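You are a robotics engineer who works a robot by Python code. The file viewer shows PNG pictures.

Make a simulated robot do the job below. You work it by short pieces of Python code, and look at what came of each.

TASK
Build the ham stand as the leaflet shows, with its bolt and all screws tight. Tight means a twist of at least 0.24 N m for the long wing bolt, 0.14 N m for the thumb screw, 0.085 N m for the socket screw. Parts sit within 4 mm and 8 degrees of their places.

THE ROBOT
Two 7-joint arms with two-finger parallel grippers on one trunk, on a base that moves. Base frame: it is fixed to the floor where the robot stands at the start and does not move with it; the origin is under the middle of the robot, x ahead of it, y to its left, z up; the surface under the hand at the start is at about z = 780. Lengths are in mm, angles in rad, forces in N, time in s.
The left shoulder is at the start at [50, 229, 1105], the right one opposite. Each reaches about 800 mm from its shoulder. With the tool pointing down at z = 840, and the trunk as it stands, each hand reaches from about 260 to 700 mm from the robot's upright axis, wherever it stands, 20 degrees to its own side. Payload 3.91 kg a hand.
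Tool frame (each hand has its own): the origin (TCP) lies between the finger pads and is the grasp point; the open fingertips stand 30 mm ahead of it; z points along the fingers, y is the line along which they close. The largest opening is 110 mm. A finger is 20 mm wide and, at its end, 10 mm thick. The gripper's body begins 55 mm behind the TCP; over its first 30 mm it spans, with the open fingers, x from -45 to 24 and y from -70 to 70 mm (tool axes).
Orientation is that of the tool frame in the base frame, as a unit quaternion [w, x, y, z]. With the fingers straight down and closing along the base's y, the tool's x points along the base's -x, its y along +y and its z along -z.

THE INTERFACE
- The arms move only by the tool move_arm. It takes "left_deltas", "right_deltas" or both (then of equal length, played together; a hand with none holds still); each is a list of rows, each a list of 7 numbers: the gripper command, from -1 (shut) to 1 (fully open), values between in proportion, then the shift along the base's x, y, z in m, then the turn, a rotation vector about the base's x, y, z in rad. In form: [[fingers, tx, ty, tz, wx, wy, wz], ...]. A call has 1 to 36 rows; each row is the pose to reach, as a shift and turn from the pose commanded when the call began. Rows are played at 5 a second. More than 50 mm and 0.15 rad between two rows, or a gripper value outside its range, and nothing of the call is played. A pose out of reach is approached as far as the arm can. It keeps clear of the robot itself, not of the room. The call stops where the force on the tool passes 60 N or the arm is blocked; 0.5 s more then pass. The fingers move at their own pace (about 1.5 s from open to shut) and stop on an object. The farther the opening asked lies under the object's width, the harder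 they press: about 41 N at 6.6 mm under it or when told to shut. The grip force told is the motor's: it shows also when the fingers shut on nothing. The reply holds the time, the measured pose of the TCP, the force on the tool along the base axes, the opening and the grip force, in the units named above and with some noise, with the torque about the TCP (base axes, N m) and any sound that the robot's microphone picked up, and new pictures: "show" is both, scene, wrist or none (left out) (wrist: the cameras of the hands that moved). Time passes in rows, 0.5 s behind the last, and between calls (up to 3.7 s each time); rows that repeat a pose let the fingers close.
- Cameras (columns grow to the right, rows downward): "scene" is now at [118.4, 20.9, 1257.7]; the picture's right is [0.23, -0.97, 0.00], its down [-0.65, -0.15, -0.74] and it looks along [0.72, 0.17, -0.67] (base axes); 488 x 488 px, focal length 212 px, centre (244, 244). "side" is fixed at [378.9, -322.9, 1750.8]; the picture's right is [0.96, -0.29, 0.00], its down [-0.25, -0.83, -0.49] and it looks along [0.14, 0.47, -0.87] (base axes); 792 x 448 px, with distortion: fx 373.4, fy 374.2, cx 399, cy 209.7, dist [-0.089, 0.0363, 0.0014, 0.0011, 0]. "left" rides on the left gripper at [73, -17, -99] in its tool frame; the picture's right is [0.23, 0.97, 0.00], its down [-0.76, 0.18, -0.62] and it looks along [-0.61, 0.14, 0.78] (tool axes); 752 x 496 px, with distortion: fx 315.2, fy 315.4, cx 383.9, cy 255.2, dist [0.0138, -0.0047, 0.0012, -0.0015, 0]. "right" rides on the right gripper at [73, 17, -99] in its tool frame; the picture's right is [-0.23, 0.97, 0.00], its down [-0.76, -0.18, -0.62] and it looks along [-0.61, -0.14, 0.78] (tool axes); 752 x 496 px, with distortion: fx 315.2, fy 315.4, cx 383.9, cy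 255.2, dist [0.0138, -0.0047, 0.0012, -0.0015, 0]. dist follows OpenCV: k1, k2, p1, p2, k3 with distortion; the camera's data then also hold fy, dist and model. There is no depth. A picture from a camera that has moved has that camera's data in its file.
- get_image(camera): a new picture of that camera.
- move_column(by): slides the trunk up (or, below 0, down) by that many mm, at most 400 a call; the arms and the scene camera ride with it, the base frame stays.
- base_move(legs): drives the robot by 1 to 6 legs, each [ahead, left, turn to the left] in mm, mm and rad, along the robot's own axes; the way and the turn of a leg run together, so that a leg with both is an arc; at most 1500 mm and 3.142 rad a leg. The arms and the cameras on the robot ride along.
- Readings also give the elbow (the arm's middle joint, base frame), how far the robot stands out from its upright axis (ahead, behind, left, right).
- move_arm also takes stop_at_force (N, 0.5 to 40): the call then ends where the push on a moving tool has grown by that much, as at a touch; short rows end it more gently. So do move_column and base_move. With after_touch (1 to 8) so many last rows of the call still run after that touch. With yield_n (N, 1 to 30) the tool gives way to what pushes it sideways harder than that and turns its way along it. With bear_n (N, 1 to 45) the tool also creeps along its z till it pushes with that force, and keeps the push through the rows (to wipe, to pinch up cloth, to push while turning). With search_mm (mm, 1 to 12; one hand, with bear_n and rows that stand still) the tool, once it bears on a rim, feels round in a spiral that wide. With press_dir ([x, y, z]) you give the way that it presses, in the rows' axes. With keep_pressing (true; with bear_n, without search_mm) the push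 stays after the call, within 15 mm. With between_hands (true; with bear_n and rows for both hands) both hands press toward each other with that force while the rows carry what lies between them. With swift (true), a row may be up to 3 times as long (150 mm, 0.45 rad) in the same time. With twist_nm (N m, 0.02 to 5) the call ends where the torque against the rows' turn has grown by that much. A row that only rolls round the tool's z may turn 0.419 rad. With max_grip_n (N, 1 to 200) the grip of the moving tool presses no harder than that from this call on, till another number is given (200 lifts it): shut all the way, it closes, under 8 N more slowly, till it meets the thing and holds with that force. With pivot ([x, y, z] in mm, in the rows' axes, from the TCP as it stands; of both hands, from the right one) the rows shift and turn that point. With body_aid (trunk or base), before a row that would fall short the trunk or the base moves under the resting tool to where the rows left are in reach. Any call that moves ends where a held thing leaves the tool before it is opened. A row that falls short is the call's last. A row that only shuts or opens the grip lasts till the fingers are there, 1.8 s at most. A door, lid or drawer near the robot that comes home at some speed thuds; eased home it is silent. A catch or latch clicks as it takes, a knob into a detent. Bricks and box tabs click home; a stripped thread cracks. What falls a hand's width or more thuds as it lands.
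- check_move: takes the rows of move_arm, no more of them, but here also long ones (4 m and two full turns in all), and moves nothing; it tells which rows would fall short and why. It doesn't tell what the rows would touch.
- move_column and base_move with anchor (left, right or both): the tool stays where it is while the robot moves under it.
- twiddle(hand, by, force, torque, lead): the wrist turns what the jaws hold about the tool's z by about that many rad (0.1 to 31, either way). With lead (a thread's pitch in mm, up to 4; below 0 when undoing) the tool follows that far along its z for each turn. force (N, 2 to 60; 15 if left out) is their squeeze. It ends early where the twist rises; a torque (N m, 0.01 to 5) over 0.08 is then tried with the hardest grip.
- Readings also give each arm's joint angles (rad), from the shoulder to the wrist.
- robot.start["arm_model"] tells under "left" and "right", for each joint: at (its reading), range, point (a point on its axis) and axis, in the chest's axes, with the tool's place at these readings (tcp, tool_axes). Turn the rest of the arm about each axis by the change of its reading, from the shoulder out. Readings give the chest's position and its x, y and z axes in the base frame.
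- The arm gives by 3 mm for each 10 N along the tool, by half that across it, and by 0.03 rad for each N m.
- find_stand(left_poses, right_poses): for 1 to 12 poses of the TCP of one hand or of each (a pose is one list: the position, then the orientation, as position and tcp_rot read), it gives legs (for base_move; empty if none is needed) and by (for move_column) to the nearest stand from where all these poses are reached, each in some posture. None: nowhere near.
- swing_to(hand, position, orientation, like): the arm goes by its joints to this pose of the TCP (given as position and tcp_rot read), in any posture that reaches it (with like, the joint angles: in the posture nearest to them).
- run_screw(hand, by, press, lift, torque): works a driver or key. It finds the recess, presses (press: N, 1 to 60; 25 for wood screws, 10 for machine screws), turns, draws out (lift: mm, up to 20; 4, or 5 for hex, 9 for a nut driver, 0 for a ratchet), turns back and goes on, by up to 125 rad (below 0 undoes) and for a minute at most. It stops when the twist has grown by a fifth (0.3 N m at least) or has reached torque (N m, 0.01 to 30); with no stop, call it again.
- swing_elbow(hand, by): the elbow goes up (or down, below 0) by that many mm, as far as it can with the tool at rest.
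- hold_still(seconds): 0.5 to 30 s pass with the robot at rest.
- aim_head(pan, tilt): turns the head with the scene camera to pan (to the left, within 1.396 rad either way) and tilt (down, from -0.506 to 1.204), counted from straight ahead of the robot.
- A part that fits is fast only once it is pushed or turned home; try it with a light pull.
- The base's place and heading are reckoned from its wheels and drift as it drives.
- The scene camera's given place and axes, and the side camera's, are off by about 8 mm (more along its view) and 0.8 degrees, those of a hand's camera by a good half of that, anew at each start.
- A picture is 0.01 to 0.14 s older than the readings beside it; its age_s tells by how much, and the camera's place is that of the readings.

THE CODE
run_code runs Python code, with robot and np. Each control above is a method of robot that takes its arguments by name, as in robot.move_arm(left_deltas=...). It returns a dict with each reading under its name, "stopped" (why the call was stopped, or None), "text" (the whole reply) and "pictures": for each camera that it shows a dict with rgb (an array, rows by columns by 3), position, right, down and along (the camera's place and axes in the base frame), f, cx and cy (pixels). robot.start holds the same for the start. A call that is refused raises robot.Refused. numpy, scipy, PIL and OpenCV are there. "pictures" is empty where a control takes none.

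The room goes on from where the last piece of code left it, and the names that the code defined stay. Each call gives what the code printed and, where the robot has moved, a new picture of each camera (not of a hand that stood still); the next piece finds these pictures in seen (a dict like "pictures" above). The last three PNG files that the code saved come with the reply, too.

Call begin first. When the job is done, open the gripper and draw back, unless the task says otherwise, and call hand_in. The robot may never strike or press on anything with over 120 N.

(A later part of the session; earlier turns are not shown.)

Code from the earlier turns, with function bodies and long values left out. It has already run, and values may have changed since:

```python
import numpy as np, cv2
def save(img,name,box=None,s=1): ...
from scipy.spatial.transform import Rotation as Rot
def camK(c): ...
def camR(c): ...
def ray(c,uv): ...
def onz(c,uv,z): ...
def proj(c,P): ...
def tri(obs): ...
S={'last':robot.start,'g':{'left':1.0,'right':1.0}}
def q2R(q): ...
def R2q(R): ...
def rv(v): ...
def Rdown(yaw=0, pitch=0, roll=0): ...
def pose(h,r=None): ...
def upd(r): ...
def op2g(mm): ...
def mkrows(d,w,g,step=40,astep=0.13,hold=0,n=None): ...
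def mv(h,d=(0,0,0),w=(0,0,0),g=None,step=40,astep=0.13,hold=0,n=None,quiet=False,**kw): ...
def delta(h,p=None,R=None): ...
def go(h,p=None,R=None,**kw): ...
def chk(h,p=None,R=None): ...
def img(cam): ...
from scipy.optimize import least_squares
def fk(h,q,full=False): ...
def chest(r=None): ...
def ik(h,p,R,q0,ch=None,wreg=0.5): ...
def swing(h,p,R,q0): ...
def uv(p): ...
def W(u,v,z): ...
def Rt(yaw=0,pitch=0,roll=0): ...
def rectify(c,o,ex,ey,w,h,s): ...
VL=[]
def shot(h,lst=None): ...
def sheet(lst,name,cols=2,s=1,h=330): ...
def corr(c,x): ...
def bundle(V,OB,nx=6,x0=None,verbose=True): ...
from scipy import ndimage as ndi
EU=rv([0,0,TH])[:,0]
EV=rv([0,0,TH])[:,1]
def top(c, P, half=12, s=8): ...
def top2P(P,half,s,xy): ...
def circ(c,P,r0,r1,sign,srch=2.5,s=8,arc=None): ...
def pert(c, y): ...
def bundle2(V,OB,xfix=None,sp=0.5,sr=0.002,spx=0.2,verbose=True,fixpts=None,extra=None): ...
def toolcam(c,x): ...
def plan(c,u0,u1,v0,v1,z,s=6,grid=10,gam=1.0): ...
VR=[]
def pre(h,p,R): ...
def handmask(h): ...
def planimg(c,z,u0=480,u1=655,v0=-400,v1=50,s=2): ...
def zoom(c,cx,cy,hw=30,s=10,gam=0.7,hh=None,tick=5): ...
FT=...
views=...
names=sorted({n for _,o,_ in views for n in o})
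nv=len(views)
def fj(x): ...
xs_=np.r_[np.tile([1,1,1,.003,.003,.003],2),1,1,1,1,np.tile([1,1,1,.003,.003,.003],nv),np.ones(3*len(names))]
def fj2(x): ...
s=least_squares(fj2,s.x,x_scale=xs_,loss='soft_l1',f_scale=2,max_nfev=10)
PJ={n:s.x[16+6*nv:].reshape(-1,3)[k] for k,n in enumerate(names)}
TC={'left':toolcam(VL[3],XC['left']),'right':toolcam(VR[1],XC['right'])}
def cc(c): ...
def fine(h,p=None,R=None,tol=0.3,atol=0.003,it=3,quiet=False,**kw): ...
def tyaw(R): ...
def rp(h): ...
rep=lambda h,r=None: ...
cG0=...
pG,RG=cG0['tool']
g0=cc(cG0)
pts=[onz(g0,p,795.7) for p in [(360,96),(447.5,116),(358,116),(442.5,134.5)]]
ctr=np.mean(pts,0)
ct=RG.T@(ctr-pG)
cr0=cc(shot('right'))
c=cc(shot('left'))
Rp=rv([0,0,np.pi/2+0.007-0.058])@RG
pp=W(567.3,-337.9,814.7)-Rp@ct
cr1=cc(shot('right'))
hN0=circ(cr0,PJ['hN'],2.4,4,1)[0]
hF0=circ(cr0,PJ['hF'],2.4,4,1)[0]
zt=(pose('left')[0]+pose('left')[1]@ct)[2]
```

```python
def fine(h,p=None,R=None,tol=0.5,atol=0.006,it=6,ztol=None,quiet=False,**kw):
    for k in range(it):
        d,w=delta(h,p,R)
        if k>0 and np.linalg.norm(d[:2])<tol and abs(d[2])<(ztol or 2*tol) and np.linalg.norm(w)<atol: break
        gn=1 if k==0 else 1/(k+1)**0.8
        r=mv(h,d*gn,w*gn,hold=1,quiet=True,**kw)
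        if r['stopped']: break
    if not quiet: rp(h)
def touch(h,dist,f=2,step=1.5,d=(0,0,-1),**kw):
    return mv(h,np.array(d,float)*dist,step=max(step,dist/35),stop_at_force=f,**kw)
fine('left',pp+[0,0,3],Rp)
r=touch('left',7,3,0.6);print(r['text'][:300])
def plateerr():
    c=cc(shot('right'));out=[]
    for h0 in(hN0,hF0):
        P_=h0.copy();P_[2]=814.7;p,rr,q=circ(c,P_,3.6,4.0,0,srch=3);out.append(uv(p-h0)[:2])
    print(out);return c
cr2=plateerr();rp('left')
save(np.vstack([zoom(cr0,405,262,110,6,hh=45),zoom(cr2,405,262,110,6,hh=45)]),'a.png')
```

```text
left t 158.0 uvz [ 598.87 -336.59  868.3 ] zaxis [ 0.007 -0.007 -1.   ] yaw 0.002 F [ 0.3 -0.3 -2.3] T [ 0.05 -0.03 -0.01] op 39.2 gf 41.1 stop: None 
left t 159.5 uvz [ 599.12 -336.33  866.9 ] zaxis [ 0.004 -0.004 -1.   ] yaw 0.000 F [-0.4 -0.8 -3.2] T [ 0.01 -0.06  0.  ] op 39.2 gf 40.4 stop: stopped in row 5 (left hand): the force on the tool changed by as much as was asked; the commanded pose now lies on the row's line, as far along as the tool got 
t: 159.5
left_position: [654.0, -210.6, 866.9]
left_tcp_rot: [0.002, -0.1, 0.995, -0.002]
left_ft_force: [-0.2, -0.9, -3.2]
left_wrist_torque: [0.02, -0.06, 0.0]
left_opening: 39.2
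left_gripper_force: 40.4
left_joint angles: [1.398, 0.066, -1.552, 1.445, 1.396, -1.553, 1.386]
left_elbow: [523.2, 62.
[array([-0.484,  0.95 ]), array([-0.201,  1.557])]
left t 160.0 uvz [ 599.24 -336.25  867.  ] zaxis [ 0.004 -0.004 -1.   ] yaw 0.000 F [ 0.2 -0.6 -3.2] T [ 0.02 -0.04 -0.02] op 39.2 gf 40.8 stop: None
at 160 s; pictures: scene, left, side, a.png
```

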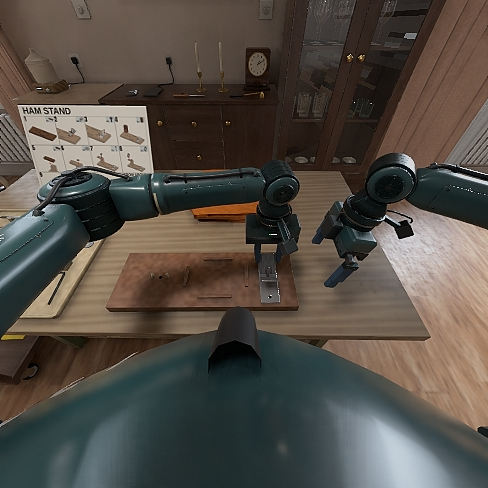

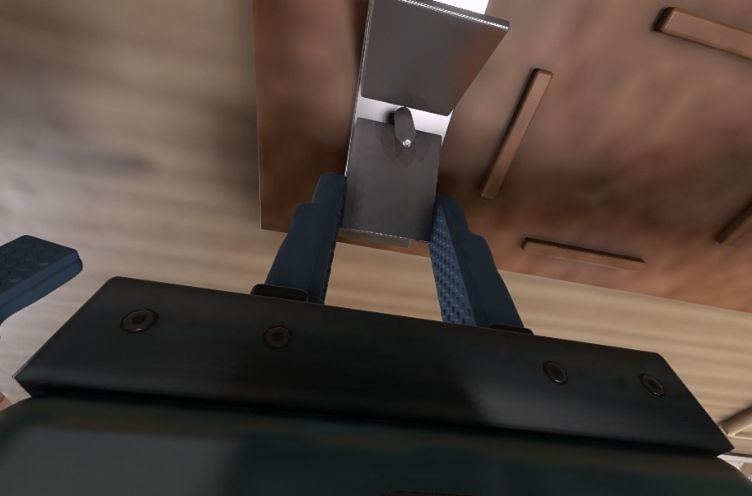

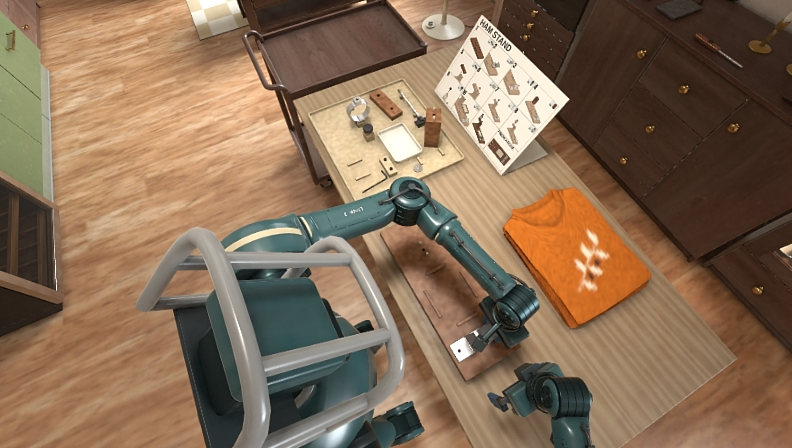

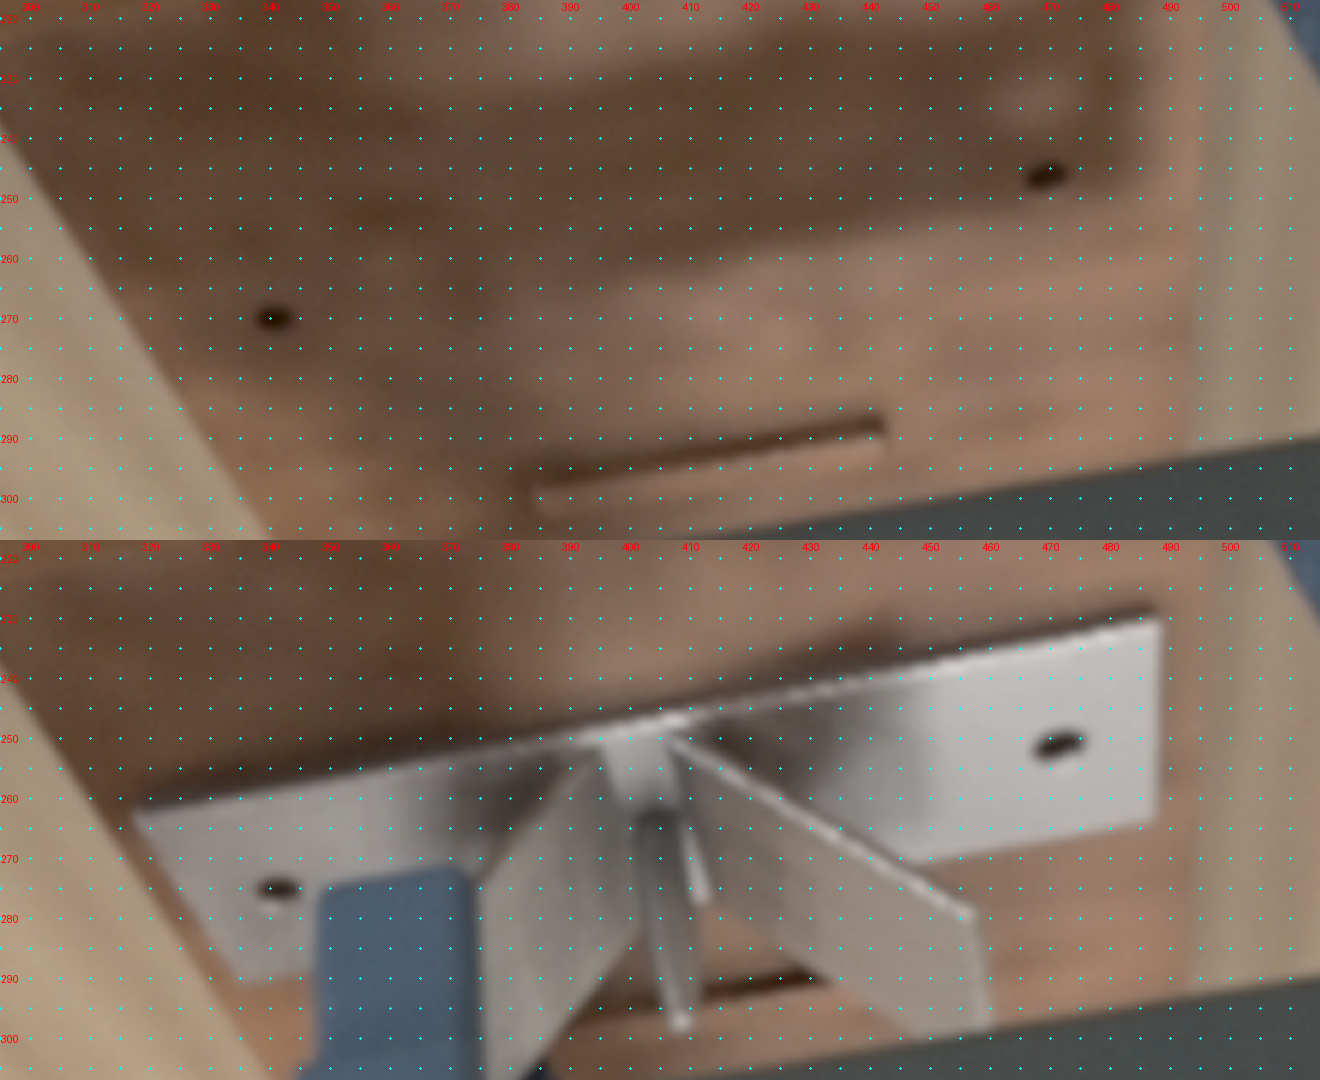

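```python
for k in range(5):
    mv('left',W(0,-0.3 if k==0 else 0,-1),hold=2)
    if S['last']['left_ft_force'][2]>0.5: break
cr2=plateerr()
mv('left',g=op2g(58),hold=1)
mv('left',(0,0,50),step=25)
go('right',W(567,-560,980),Rt(np.pi/2,0.0))
def lookdown(h,P,yaw,height,pitch=-0.25):
    # put the camera vertically above P
    R=Rt(yaw,pitch);p=np.array(P,float)+[0,0,height]-R@TC[h]['position']
    fine(h,p,R,tol=2,atol=0.02);return cc(shot(h))
cN=lookdown('left',W(509,-338.4,814),0,190,-0.2)
cF=lookdown('left',W(625,-337.5,814),0,190,-0.2)
a=proj(cN,W(509,-338.4,814));b=proj(cF,W(625,-337.5,814));print(a,b)
save(np.hstack([zoom(cN,*a,20,16),zoom(cF,*b,20,16)]),'a.png')
```

```text
left t 160.7 uvz [ 598.42 -337.31  867.  ] zaxis [ 0.004 -0.004 -1.   ] yaw 0.000 F [ 0.5  0.1 -1.3] T [-0.02 -0.11  0.03] op 39.2 gf 41.0 stop: None 
left t 161.4 uvz [ 598.42 -337.31  867.  ] zaxis [ 0.004 -0.004 -1.   ] yaw 0.000 F [0.6 0.9 2.9] T [ 0.    0.17 -0.09] op 39.2 gf 40.7 stop: None 
[array([-1.281,  1.443]), array([-1.263,  1.66 ])]
left t 163.3 uvz [ 598.34 -337.19  867.  ] zaxis [ 0.004 -0.004 -1.   ] yaw 0.000 F [-0.2  0.2  0.7] T [-0.03 -0.   -0.01] op 57.7 gf 0.1 stop: None 
left t 164.2 uvz [ 595.75 -338.4   915.4 ] zaxis [ 0.005 -0.007 -1.   ] yaw 0.000 F [ 0.2  0.1 -0.3] T [0.03 0.05 0.04] op 57.7 gf 0.0 stop: None 
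right t 165.5 uvz [ 567.53 -561.14  982.8 ] zaxis [ 0.003 -0.    -1.   ] yaw 1.573 F [ 0.1 -1.   0.1] T [ 0.02 -0.01  0.  ] op 110.0 gf 0.1 stop: None 
left t 166.7 uvz [ 559.96 -320.13  891.6 ] zaxis [-0.192  0.001 -0.981] yaw -0.001 F [-0.2 -0.5  0.4] T [ 0.    0.   -0.03] op 57.7 gf 0.0 stop: None 
left t 168.3 uvz [ 674.17 -317.97  894.1 ] zaxis [-0.204  0.002 -0.979] yaw 0.001 F [-0.5 -0.7  0. ] T [ 0.01 -0.01  0.03] op 57.7 gf 0.3 stop: None 
[363.587  84.032] [361.72   85.775]
at 169 s; pictures: scene, right, left, side, a.png
```

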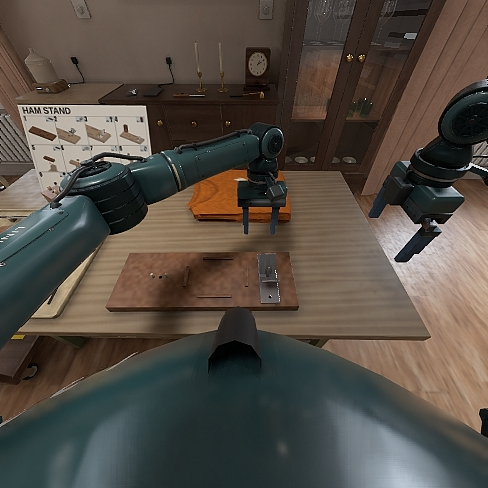

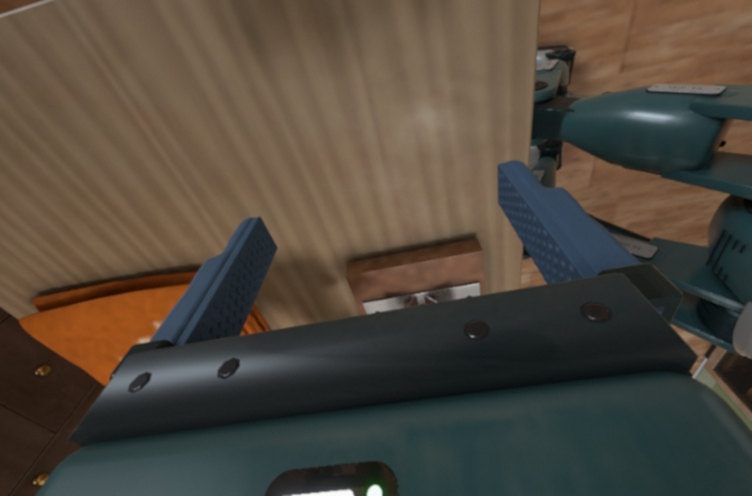

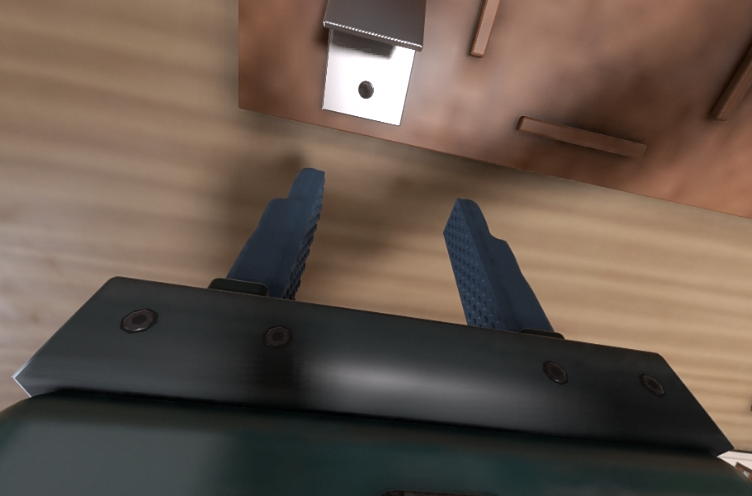

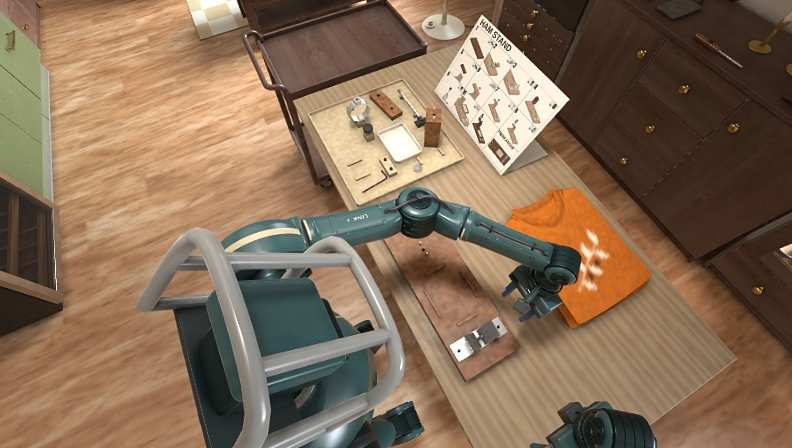

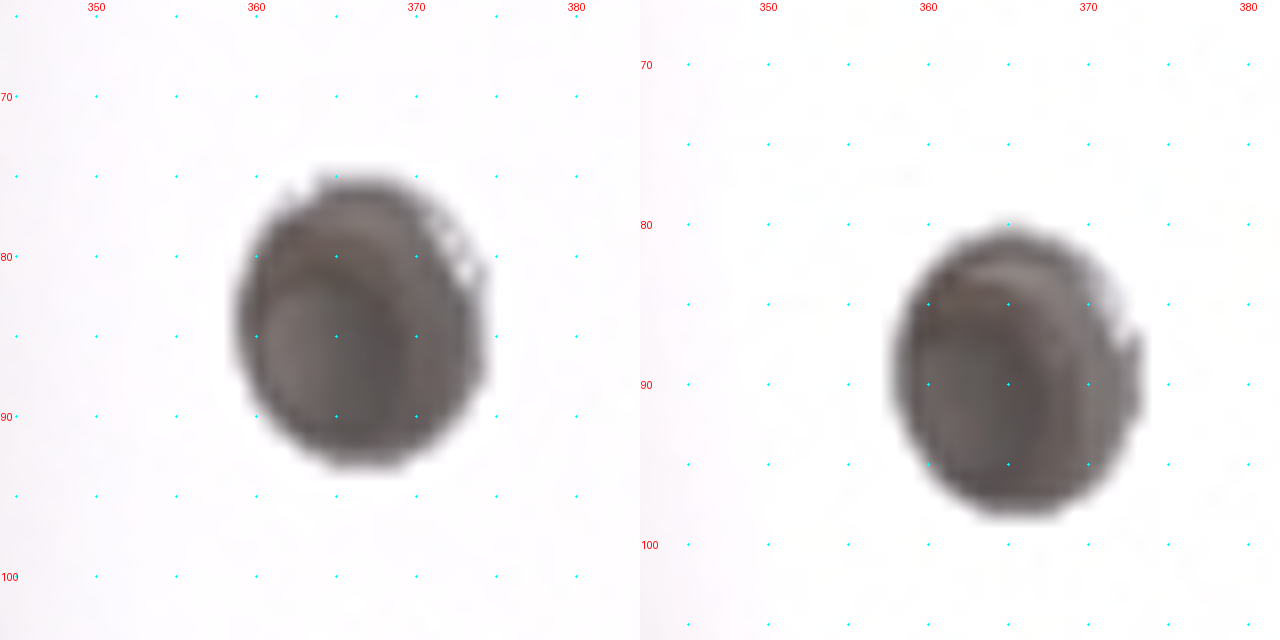

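```python
def enh(im,lo=None,hi=None):
    im=im.astype(float);lo=np.percentile(im,1) if lo is None else lo;hi=np.percentile(im,99) if hi is None else hi
    return np.clip((im-lo)/(hi-lo)*255,0,255).astype(np.uint8)
def holeview(c,P,z=None,half=6):
    P=np.array(P,float)
    p,rr,q=circ(c,P,3.3,4.2,1,srch=3);print('plate hole',uv(p),rr)
    t=enh(top(c,p,half,40),15,110).copy()
    for k in range(-4,5): cv2.circle(t,(half*40+k*40,half*40),1,(0,255,255),-1);cv2.circle(t,(half*40,half*40+k*40),1,(0,255,255),-1)
    return t,p
a,pN=holeview(cN,W(509,-337,815));b,pF=holeview(cF,W(625,-336,815))
save(np.hstack([a,b]),'a.png')
go('left',W(567,-337,920),Rt(0,0),g=op2g(54))
go('left',W(567,-230,900),Rt(0,0),g=-0.8)
go('left',W(567,-230,850),Rt(0,0))
touch('left',15,3,0.7)
for k in range(3): mv('left',(0,0,-1),hold=2)
mv('left',(0,0,60))
```

```text
plate hole [ 508.8   -336.822  815.   ] 4.11550858113595
plate hole [ 626.278 -335.189  815.   ] 4.143497121141998
left t 169.9 uvz [ 565.45 -336.34  918.3 ] zaxis [ 0.002 -0.002 -1.   ] yaw 0.002 F [ 0.2 -0.4  0.2] T [-0.   -0.02  0.01] op 53.6 gf 0.0 stop: None 
left t 171.0 uvz [ 567.02 -231.46  902.6 ] zaxis [-0.007 -0.005 -1.   ] yaw -0.002 F [ 0.4 -0.4  0.4] T [-0.02  0.02 -0.03] op 10.9 gf 0.0 stop: None 
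left t 171.9 uvz [ 568.58 -227.8   848.  ] zaxis [ 0.001  0.006 -1.   ] yaw -0.002 F [0.1 0.2 0.2] T [-0.02  0.02  0.05] op 10.9 gf 0.0 stop: None 
left t 176.2 uvz [ 567.18 -229.66  837.3 ] zaxis [ 0.001  0.006 -1.   ] yaw -0.002 F [-0.1  0.2  0.9] T [ 0.    0.02 -0.06] op 10.9 gf 0.0 stop: stopped in row 19 (left hand): the force on the tool changed by as much as was asked; the commanded pose now lies on the row's line, as far along as the tool got 
left t 176.8 uvz [ 567.18 -229.66  837.3 ] zaxis [ 0.001  0.006 -1.   ] yaw -0.002 F [0.  0.7 1.9] T [-0.03  0.03 -0.03] op 10.8 gf 0.0 stop: None 
left t 177.5 uvz [ 567.18 -229.66  837.2 ] zaxis [ 0.     0.004 -1.   ] yaw -0.002 F [-0.4  0.8  5.2] T [-0.02  0.06 -0.02] op 10.8 gf 0.0 stop: None 
left t 178.2 uvz [ 567.18 -229.66  837.2 ] zaxis [ 0.     0.004 -1.   ] yaw -0.002 F [0.  1.5 6.2] T [-0.    0.08  0.01] op 10.7 gf 0.0 stop: None 
left t 179.0 uvz [ 567.85 -229.9   894.5 ] zaxis [ 0.003  0.006 -1.   ] yaw -0.002 F [ 0.5 -1.1  0.7] T [-0.01  0.02 -0.01] op 10.6 gf 0.0 stop: None
at 179 s; pictures: scene, left, side, a.png
```

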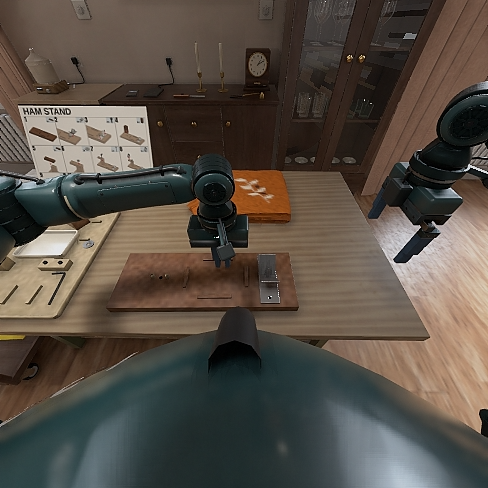

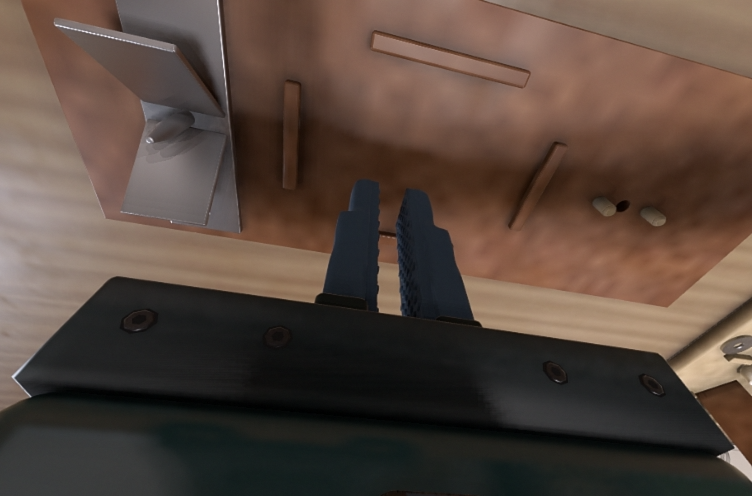

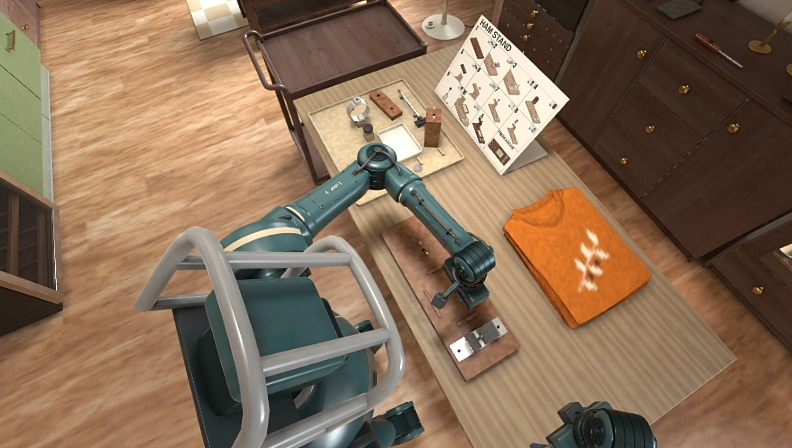

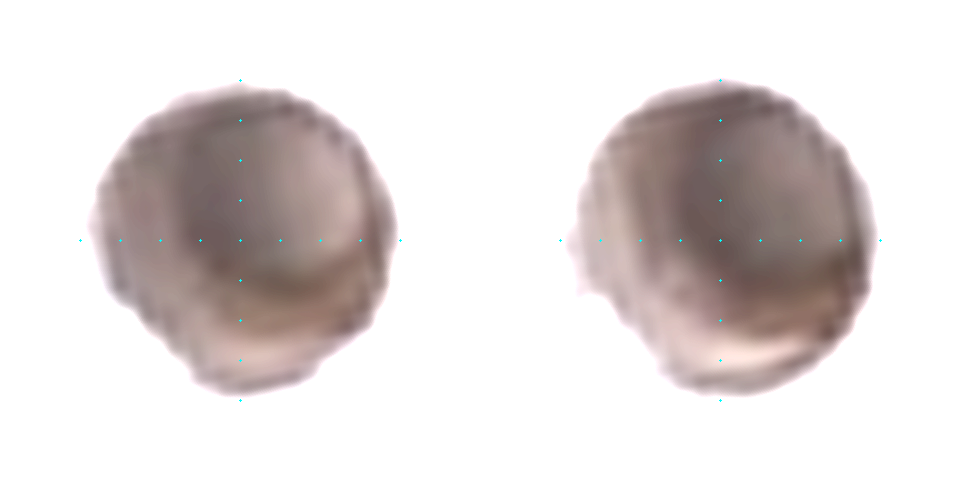

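```python
def fkw(h,r=None):
    r=r or S['last'];cp,cR=chest(r);t,R=fk(h,r[h+'_joint angles']);return cp+cR@t,cR@R
for h in('left','right'):
    p,R=fkw(h);p2,R2=pose(h);print(h,uv(p-p2),Rot.from_matrix(R@R2.T).as_rotvec())
    p,R=fkw(h,robot.start);p2,R2=pose(h,robot.start);print(h,uv(p-p2),Rot.from_matrix(R@R2.T).as_rotvec())
print(S['last']['chest axes'],S['last']['chest position'],S['last']['robot x, y, heading'])
# parallax triangulation from the two look-down views and the present one
c=cc(shot('left'))
save(np.hstack([cN['rgb'][:330],cF['rgb'][:330]]),'a.png')
```

```text
left [-1.518 -0.024 -1.21 ] [-0.001 -0.001  0.   ]
left [-0.568 -0.269 -0.965] [0.001 0.001 0.002]
right [-0.954 -0.653 -0.244] [ 0.     0.002 -0.   ]
right [-0.695 -0.385 -0.222] [ 0.001 -0.     0.001]
[[0.9812, 0.1928, 0.0], [-0.1928, 0.9812, 0.0], [0.0, 0.0, 1.0]] [217.0, -234.6, 1117.7] [215.4, -234.2, 0.195]
at 180 s; pictures: scene, side, a.png
```

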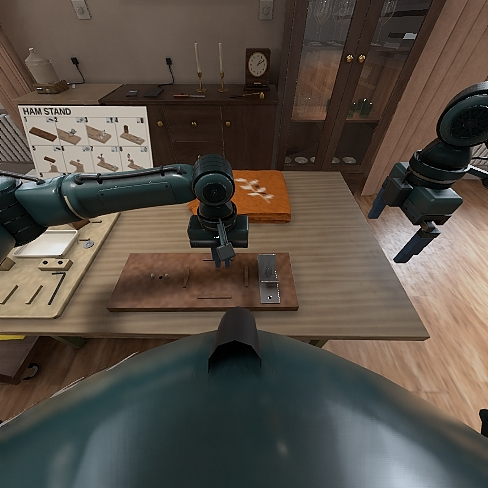

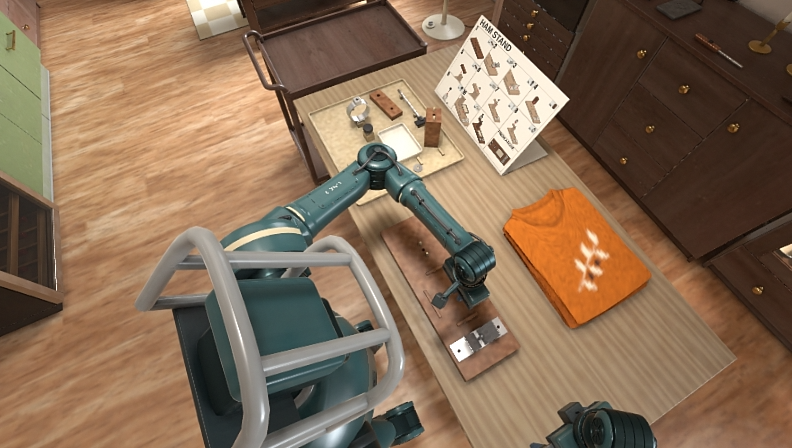

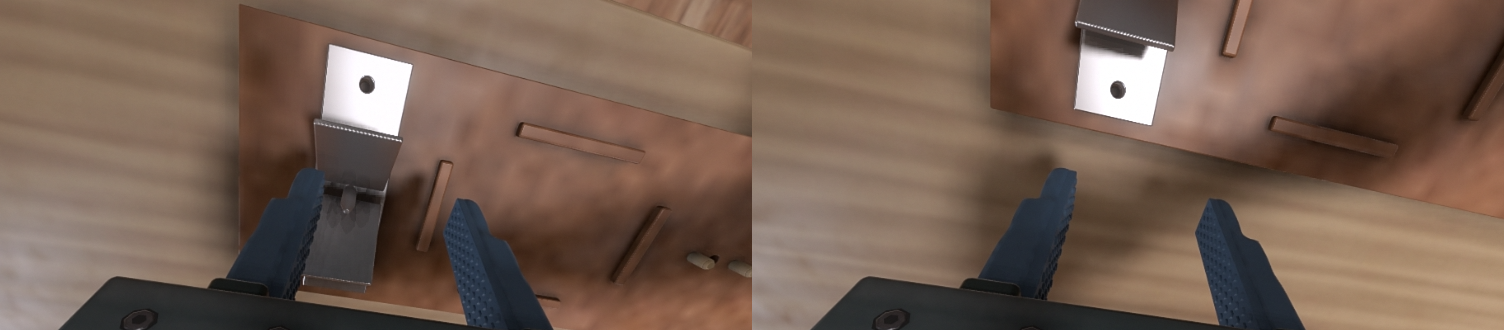

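```python
iA=16+6*nv+3*names.index('pA')+2
def fj3(x):
    r=fj(x);r[-2]=(x[13]-56)/1.5;return np.r_[r,(x[15]-807.3)/.3,(x[iA]-789.7)/1.0]
s3=least_squares(fj3,s.x,x_scale=xs_,loss='soft_l1',f_scale=2,max_nfev=12)
print(s3.cost,s3.x[:16])
for k,n in enumerate(names): print(n,uv(s3.x[16+6*nv:].reshape(-1,3)[k]).round(2))
XC={'left':s3.x[:6].copy(),'right':s3.x[6:12].copy()}
PJ={n:s3.x[16+6*nv:].reshape(-1,3)[k] for k,n in enumerate(names)}
YJ=s3.x[16:16+6*nv].reshape(-1,6)
CJ=[pert(corr(c,XC[c['h']]),YJ[k]) for k,(c,o,_) in enumerate(views)]
TC={'left':toolcam(VL[3],XC['left']),'right':toolcam(VR[1],XC['right'])}
print(TC['left']['position'],TC['right']['position'])
w,hh,zz=s3.x[12:15]
for h in TC: print((proj(TC[h],[(w,-hh,zz),(-w,-hh,zz),(w,hh,zz),(-w,hh,zz)])-FT[h]).ravel())
```

```text
72.30467123044366 [ -1.455   3.109   4.174   0.001  -0.004   0.013   2.083   0.173  -3.332   0.003   0.005   0.004   9.817  57.109  32.461 807.444]
aB [721.6  517.82 807.57]
aS [733.65 439.25 807.51]
hB [565.72 -67.72 807.4 ]
hF [ 625.33 -338.13  807.37]
hN [ 509.1  -338.74  807.41]
pA [539.51 381.23 792.44]
post [791.19 266.48 904.44]
ring [614.69 444.2  900.86]
s1 [614.11 215.7  809.36]
s2 [614.17 255.43 809.26]
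t11 [615.36   4.52 807.46]
t5 [ 564.76 -180.63  807.6 ]
t9 [616.29 -59.36 807.49]
w [695.14 190.94 789.64]
[ 70.36  -18.106 -96.869] [  75.168   19.524 -101.611]
[ 0.48   0.429 -0.243  0.618  0.058  0.537 -0.051  0.361]
[-0.378 -0.131  0.247  0.006  0.133 -0.213 -0.176 -0.673]
at 180 s; pictures: none, as the robot has not moved
```

```python
def pshift(cA,cB,P,hu,hv,srch=4,s=5,sig=(0.4,3)):
    P=np.array(P,float)
    def R_(c,m):
        a=rectify(c,P+(hu+m)*EU+(hv+m)*EV,-EV,-EU,2*(hv+m),2*(hu+m),s).astype(np.float32).mean(2);a=np.log(a+8)
        return (ndi.gaussian_filter(a,sig[0]*s)-ndi.gaussian_filter(a,sig[1]*s)).astype(np.float32)
    A=R_(cA,srch)[srch*s:-srch*s,srch*s:-srch*s];B=R_(cB,srch)
    m=cv2.matchTemplate(B,A,cv2.TM_CCOEFF_NORMED);j=np.unravel_index(m[1:-1,1:-1].argmax(),m[1:-1,1:-1].shape);j=(j[0]+1,j[1]+1)
    dy=j[0]-srch*s+0.5*(m[j[0]-1,j[1]]-m[j[0]+1,j[1]])/(m[j[0]-1,j[1]]-2*m[j]+m[j[0]+1,j[1]])
    dx=j[1]-srch*s+0.5*(m[j[0],j[1]-1]-m[j[0],j[1]+1])/(m[j[0],j[1]-1]-2*m[j]+m[j[0],j[1]+1])
    return np.array([-dy/s,-dx/s]),round(float(m.max()),2)
go('left',W(567.5,-337,905),Rt(0.008,0),g=op2g(54),hold=2)
fine('left',W(567.5,-337.0,860),Rt(0.008,0),tol=1)
go('left',W(567.5,-337.0,842),Rt(0.008,0),step=5,stop_at_force=4)
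fine('left',W(567.5,-337.0,839),Rt(0.008,0),tol=0.4,ztol=0.6,atol=0.006,it=10)
cA=cc(shot('left'))
save(plan(cA,485,660,-395,-265,811.8,6),'a.png')
```

```text
left t 180.8 uvz [ 566.53 -336.56  908.3 ] zaxis [ 0.  0. -1.] yaw 0.008 F [ 0.9 -0.3 -0.7] T [-0.02  0.    0.02] op 53.9 gf 0.2 stop: None 
left t 182.3 uvz [ 567.45 -337.05  859.7 ] zaxis [-0.002  0.    -1.   ] yaw 0.008 F [ 0.5 -0.7  0.1] T [ 0.02 -0.01  0.03] op 53.9 gf 0.1 stop: None 
left t 183.5 uvz [ 567.96 -338.07  839.9 ] zaxis [ 0.  0. -1.] yaw 0.008 F [ 0.1 -0.   0. ] T [-0.02  0.02  0.  ] op 53.9 gf 0.1 stop: None 
left t 188.6 uvz [ 567.72 -337.72  839.5 ] zaxis [ 0.  0. -1.] yaw 0.008 F [-0.6 -0.7 -1. ] T [ 0.02 -0.    0.  ] op 53.9 gf 0.1 stop: None
at 189 s; pictures: scene, left, side, a.png
```

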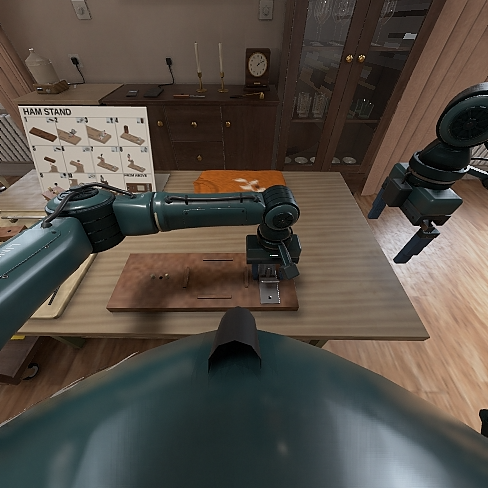

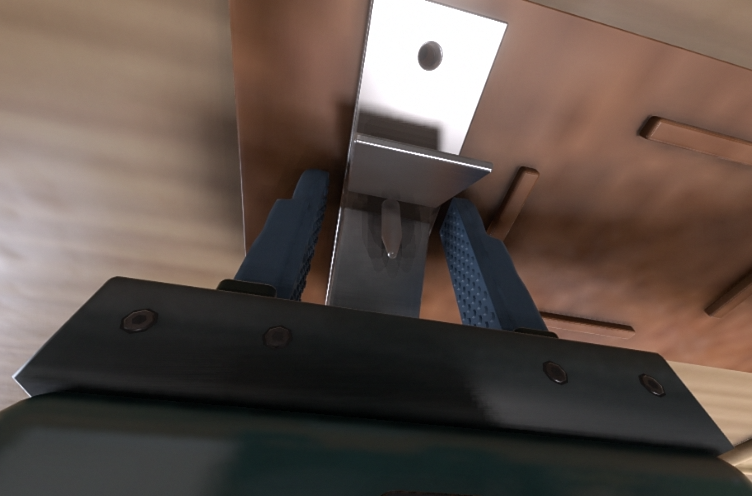

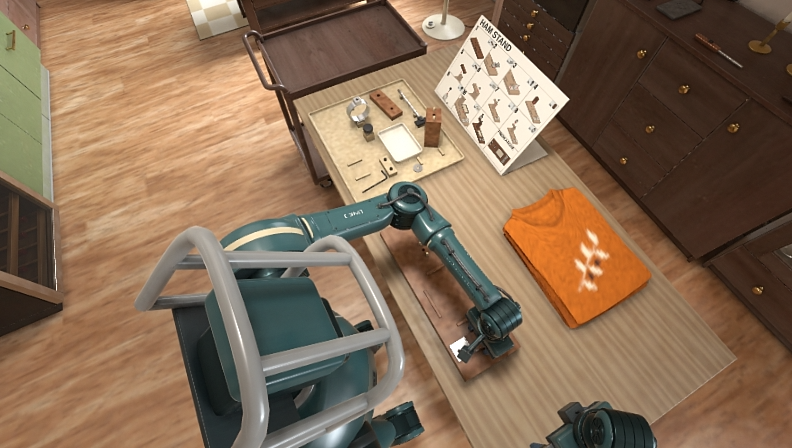

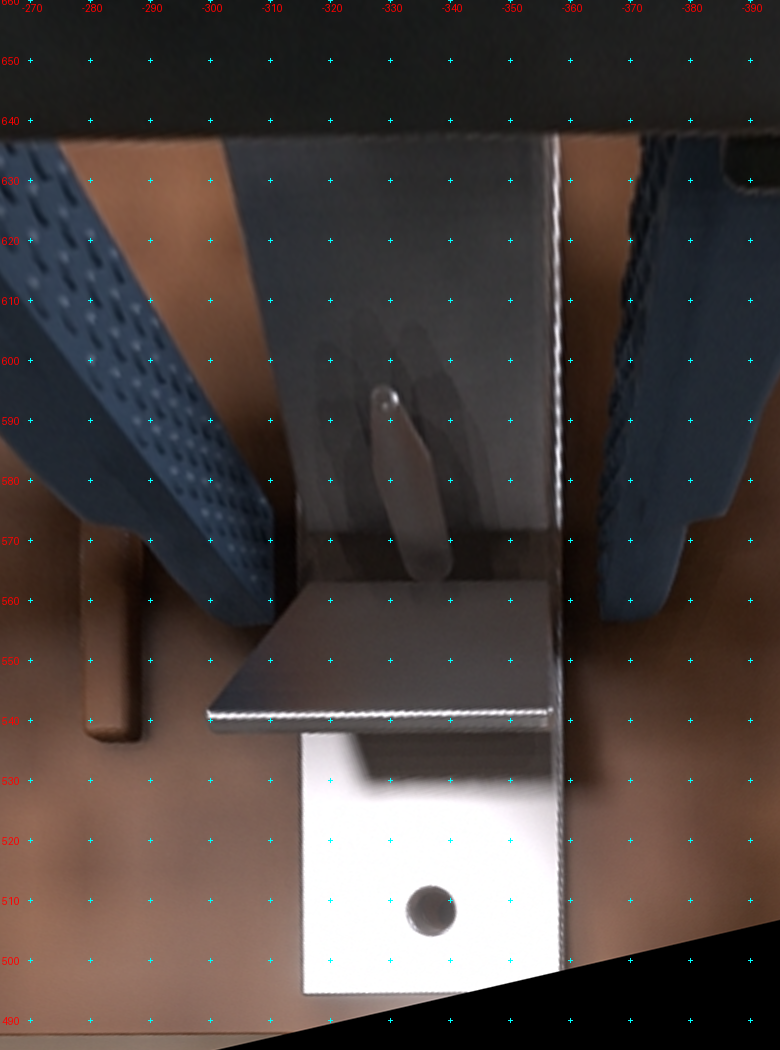

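```python
def brk():
    c=cc(shot('left'))
    b,qb=pshift(cA,c,W(543,-283.5,811),9,9)
    b2,qb2=pshift(cA,c,W(512,-243,811),8,12)
    n,qn=pshift(cA,c,W(508.5,-337,811.8),6,6)
    t,qt=pshift(cA,c,onz(cA,(392.5,255),846.5),3,3)
    print('board',b.round(2),qb,b2.round(2),qb2,'hole',(n-b).round(2),qn,'spike',(t-b).round(2),qt);return (n-b),(t-b),c
mv('left',g=-1,hold=1,max_grip_n=20)
n,t,c=brk()
for k in range(8):
    e=np.array([1.0,-1.1])-n
    if np.linalg.norm(e)<0.35: break
    mv('left',W(e[0]*.7,e[1]*.7,839.5-pose('left')[0][2])*np.array([1,1,.5]),hold=1)
    n,t,c=brk()
```

```text
left t 190.1 uvz [ 567.76 -337.01  838.9 ] zaxis [ 0.  0. -1.] yaw 0.008 F [-0.3  0.4 -0.3] T [-0.01 -0.02  0.  ] op 43.9 gf 19.5 stop: None 
board [0.93 1.03] 0.99 [0.79 1.27] 1.0 hole [-0.1  -0.44] 1.0 spike [ 0.18 -0.41] 0.98
left t 191.4 uvz [ 568.78 -338.55  838.9 ] zaxis [ 0.  0. -1.] yaw 0.008 F [0.4 0.3 1.5] T [0.08 0.   0.03] op 43.9 gf 19.7 stop: None 
board [-0.16  1.32] 0.99 [-0.19  1.59] 1.0 hole [ 0.56 -1.09] 1.0 spike [ 0.72 -1.24] 0.98
left t 192.4 uvz [ 568.78 -338.55  838.9 ] zaxis [ 0.  0. -1.] yaw 0.008 F [ 0.1 -0.1 -0.9] T [ 0.01  0.02 -0.01] op 43.9 gf 19.4 stop: None 
board [-0.16  1.32] 0.99 [-0.2   1.58] 1.0 hole [ 0.56 -1.1 ] 1.0 spike [ 0.75 -1.26] 0.98
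left t 193.4 uvz [ 568.8  -338.45  838.9 ] zaxis [ 0.  0. -1.] yaw 0.008 F [ 0.5  0.8 -2.5] T [ 0.    0.06 -0.02] op 43.9 gf 19.7 stop: None 
board [-0.18  1.26] 0.99 [-0.19  1.55] 1.0 hole [ 0.58 -1.02] 1.0 spike [ 0.78 -1.1 ] 0.97
left t 194.4 uvz [ 569.15 -338.21  839.8 ] zaxis [-0.002  0.    -1.   ] yaw 0.008 F [ 0.  -0.4 -2.5] T [-0.01 -0.05  0.  ] op 43.9 gf 19.3 stop: None 
board [ 0.14 -0.28] 0.99 [ 0.11 -0.09] 0.99 hole [ 1.75 -1.02] 0.99 spike [ 2.   -1.02] 0.97
left t 195.4 uvz [ 569.33 -337.84  839.7 ] zaxis [ 0.  0. -1.] yaw 0.008 F [-0.1 -0.2 -3.5] T [ 0.    0.02 -0.02] op 43.9 gf 19.7 stop: None 
board [0.22 0.52] 0.99 [0.23 0.66] 1.0 hole [ 0.85 -0.96] 1.0 spike [ 0.77 -1.04] 0.97
at 196 s; pictures: scene, left, side
```

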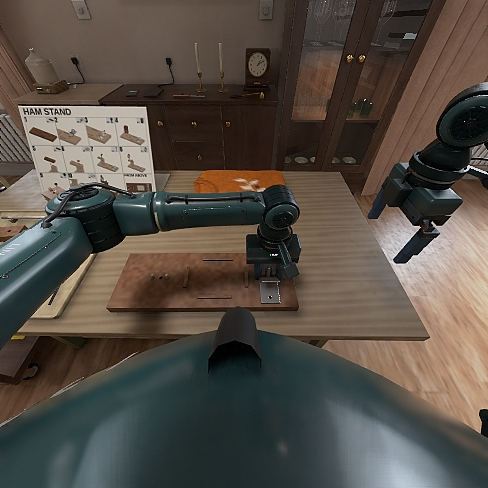

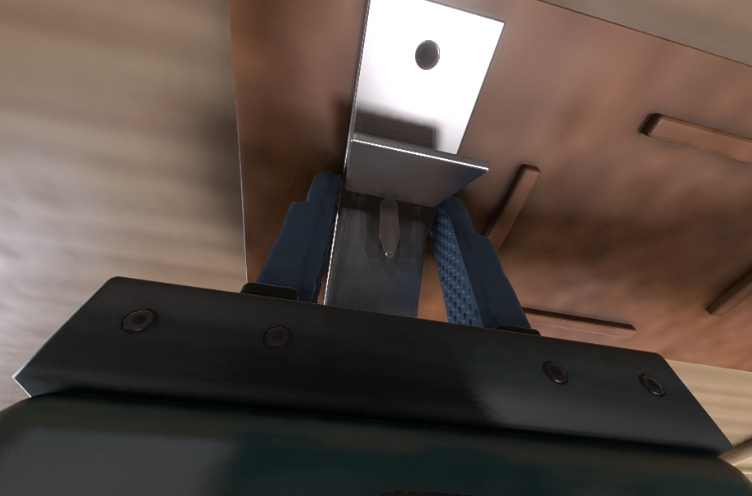

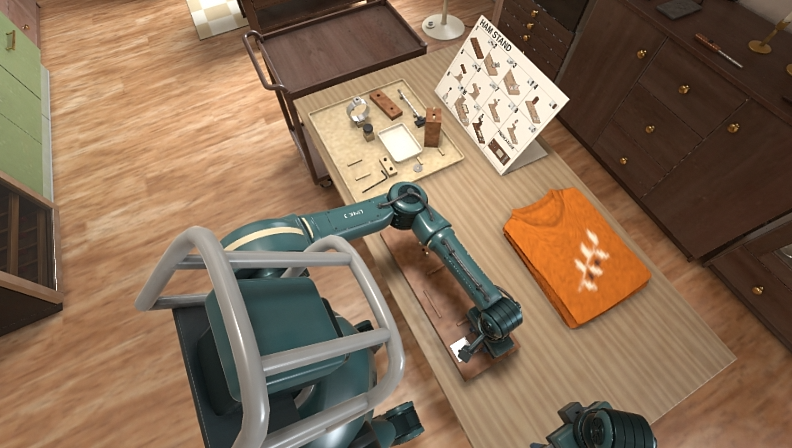

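```python
mv('left',g=op2g(56),hold=1)
n,t,c=brk()
mv('left',(0,0,60),step=20)
cN=lookdown('left',W(509,-338,812),0,185,-0.2)
cF=lookdown('left',W(626,-337.5,812),0,185,-0.2)
a,pN=holeview(cN,W(509.5,-338,811.8));b,pF=holeview(cF,W(626.5,-337,811.8))
save(np.hstack([a,b]),'a.png')
```

```text
left t 196.7 uvz [ 568.19 -336.9   840.1 ] zaxis [ 0.  0. -1.] yaw 0.008 F [ 0.3 -1.4  0.7] T [ 0.    0.   -0.01] op 55.8 gf 0.0 stop: None 
board [ 1.41 -0.97] 1.0 [ 1.43 -0.8 ] 1.0 hole [ 0.86 -0.89] 1.0 spike [ 0.89 -0.96] 0.99
left t 198.3 uvz [ 568.25 -337.62  901.5 ] zaxis [ 0.  0. -1.] yaw 0.008 F [-0.5 -0.2 -0.3] T [-0.    0.03  0.  ] op 55.8 gf 0.1 stop: None 
left t 199.0 uvz [ 559.1  -320.36  887.6 ] zaxis [-0.198  0.002 -0.98 ] yaw -0.001 F [0.3 0.1 0.6] T [-0.01  0.    0.01] op 55.8 gf 0.1 stop: None 
left t 201.6 uvz [ 675.91 -318.94  887.4 ] zaxis [-0.196  0.002 -0.981] yaw -0.001 F [-0.7  0.4  0.2] T [-0.04  0.02 -0.02] op 55.8 gf 0.1 stop: None 
plate hole [ 510.03  -338.003  811.8  ] 4.092384024576103
plate hole [ 625.129 -335.189  811.8  ] 4.125413468968468
at 202 s; pictures: scene, left, side, a.png
```

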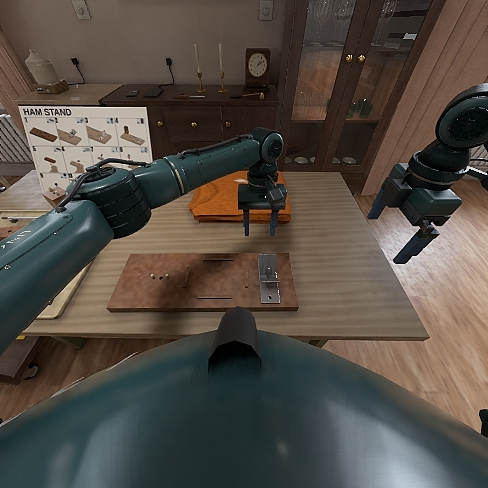

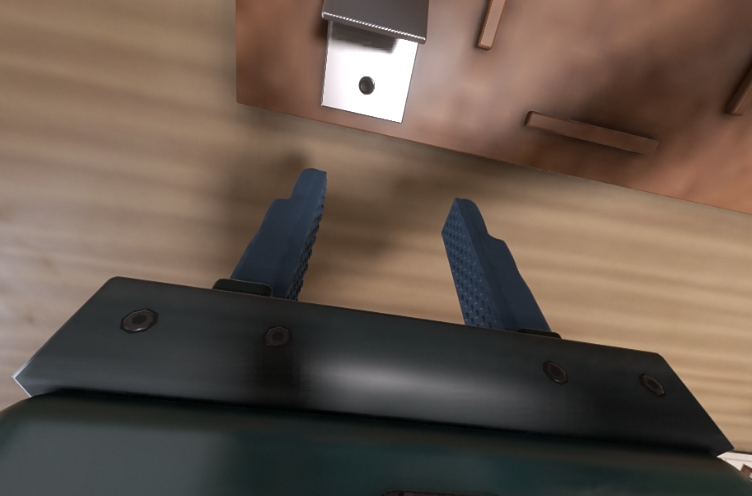

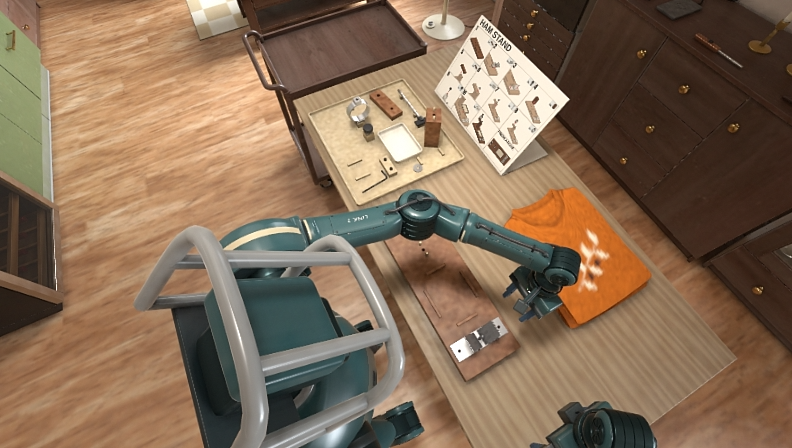

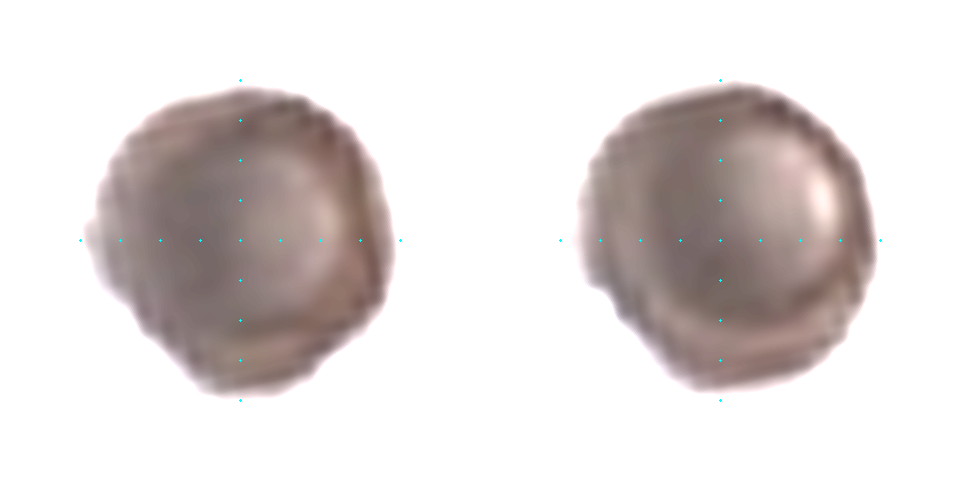

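```python
go('left',W(600,-100,950),Rt(0,0),g=op2g(30))
go('left',W(560,215,900),Rt(0,0))
go('left',W(555,225,850),Rt(0,0.15));k1=cc(shot('left'))
go('left',W(610,225,870),Rt(0,0));k2=cc(shot('left'))
go('left',W(530,215,880),Rt(0,-0.1));k3=cc(shot('left'))
save(np.vstack([zoom(k1,400,240,130,5,hh=60),zoom(k2,400,140,130,5,hh=60)]),'a.png')
save(plan(k3,470,640,170,300,790.5,6),'b.png')
```

```text
left t 204.1 uvz [ 599.42 -101.31  948.9 ] zaxis [-0.003 -0.006 -1.   ] yaw -0.002 F [-0.4  0.4 -0.2] T [ 0.02 -0.01 -0.01] op 30.7 gf 0.1 stop: None 
left t 206.4 uvz [559.39 212.09 901.1 ] zaxis [-0.002 -0.004 -1.   ] yaw -0.002 F [-0.9  0.8 -0.3] T [-0.   -0.02  0.03] op 30.7 gf 0.1 stop: None 
left t 207.3 uvz [558.37 227.2  848.6 ] zaxis [ 0.149  0.003 -0.989] yaw 0.005 F [0.  0.5 0.2] T [-0.02  0.04  0.01] op 30.7 gf 0.0 stop: None 
left t 208.6 uvz [607.49 225.4  871.2 ] zaxis [ 0.  0. -1.] yaw -0.002 F [ 0.5 -0.2  0.6] T [ 0.05 -0.    0.02] op 30.7 gf 0.0 stop: None 
left t 209.9 uvz [529.43 214.29 879.3 ] zaxis [-0.102  0.    -0.995] yaw -0.003 F [-1.3 -0.  -0.4] T [ 0.03 -0.03 -0.02] op 30.7 gf 0.0 stop: None
at 210 s; pictures: scene, left, side, a.png, b.png
```

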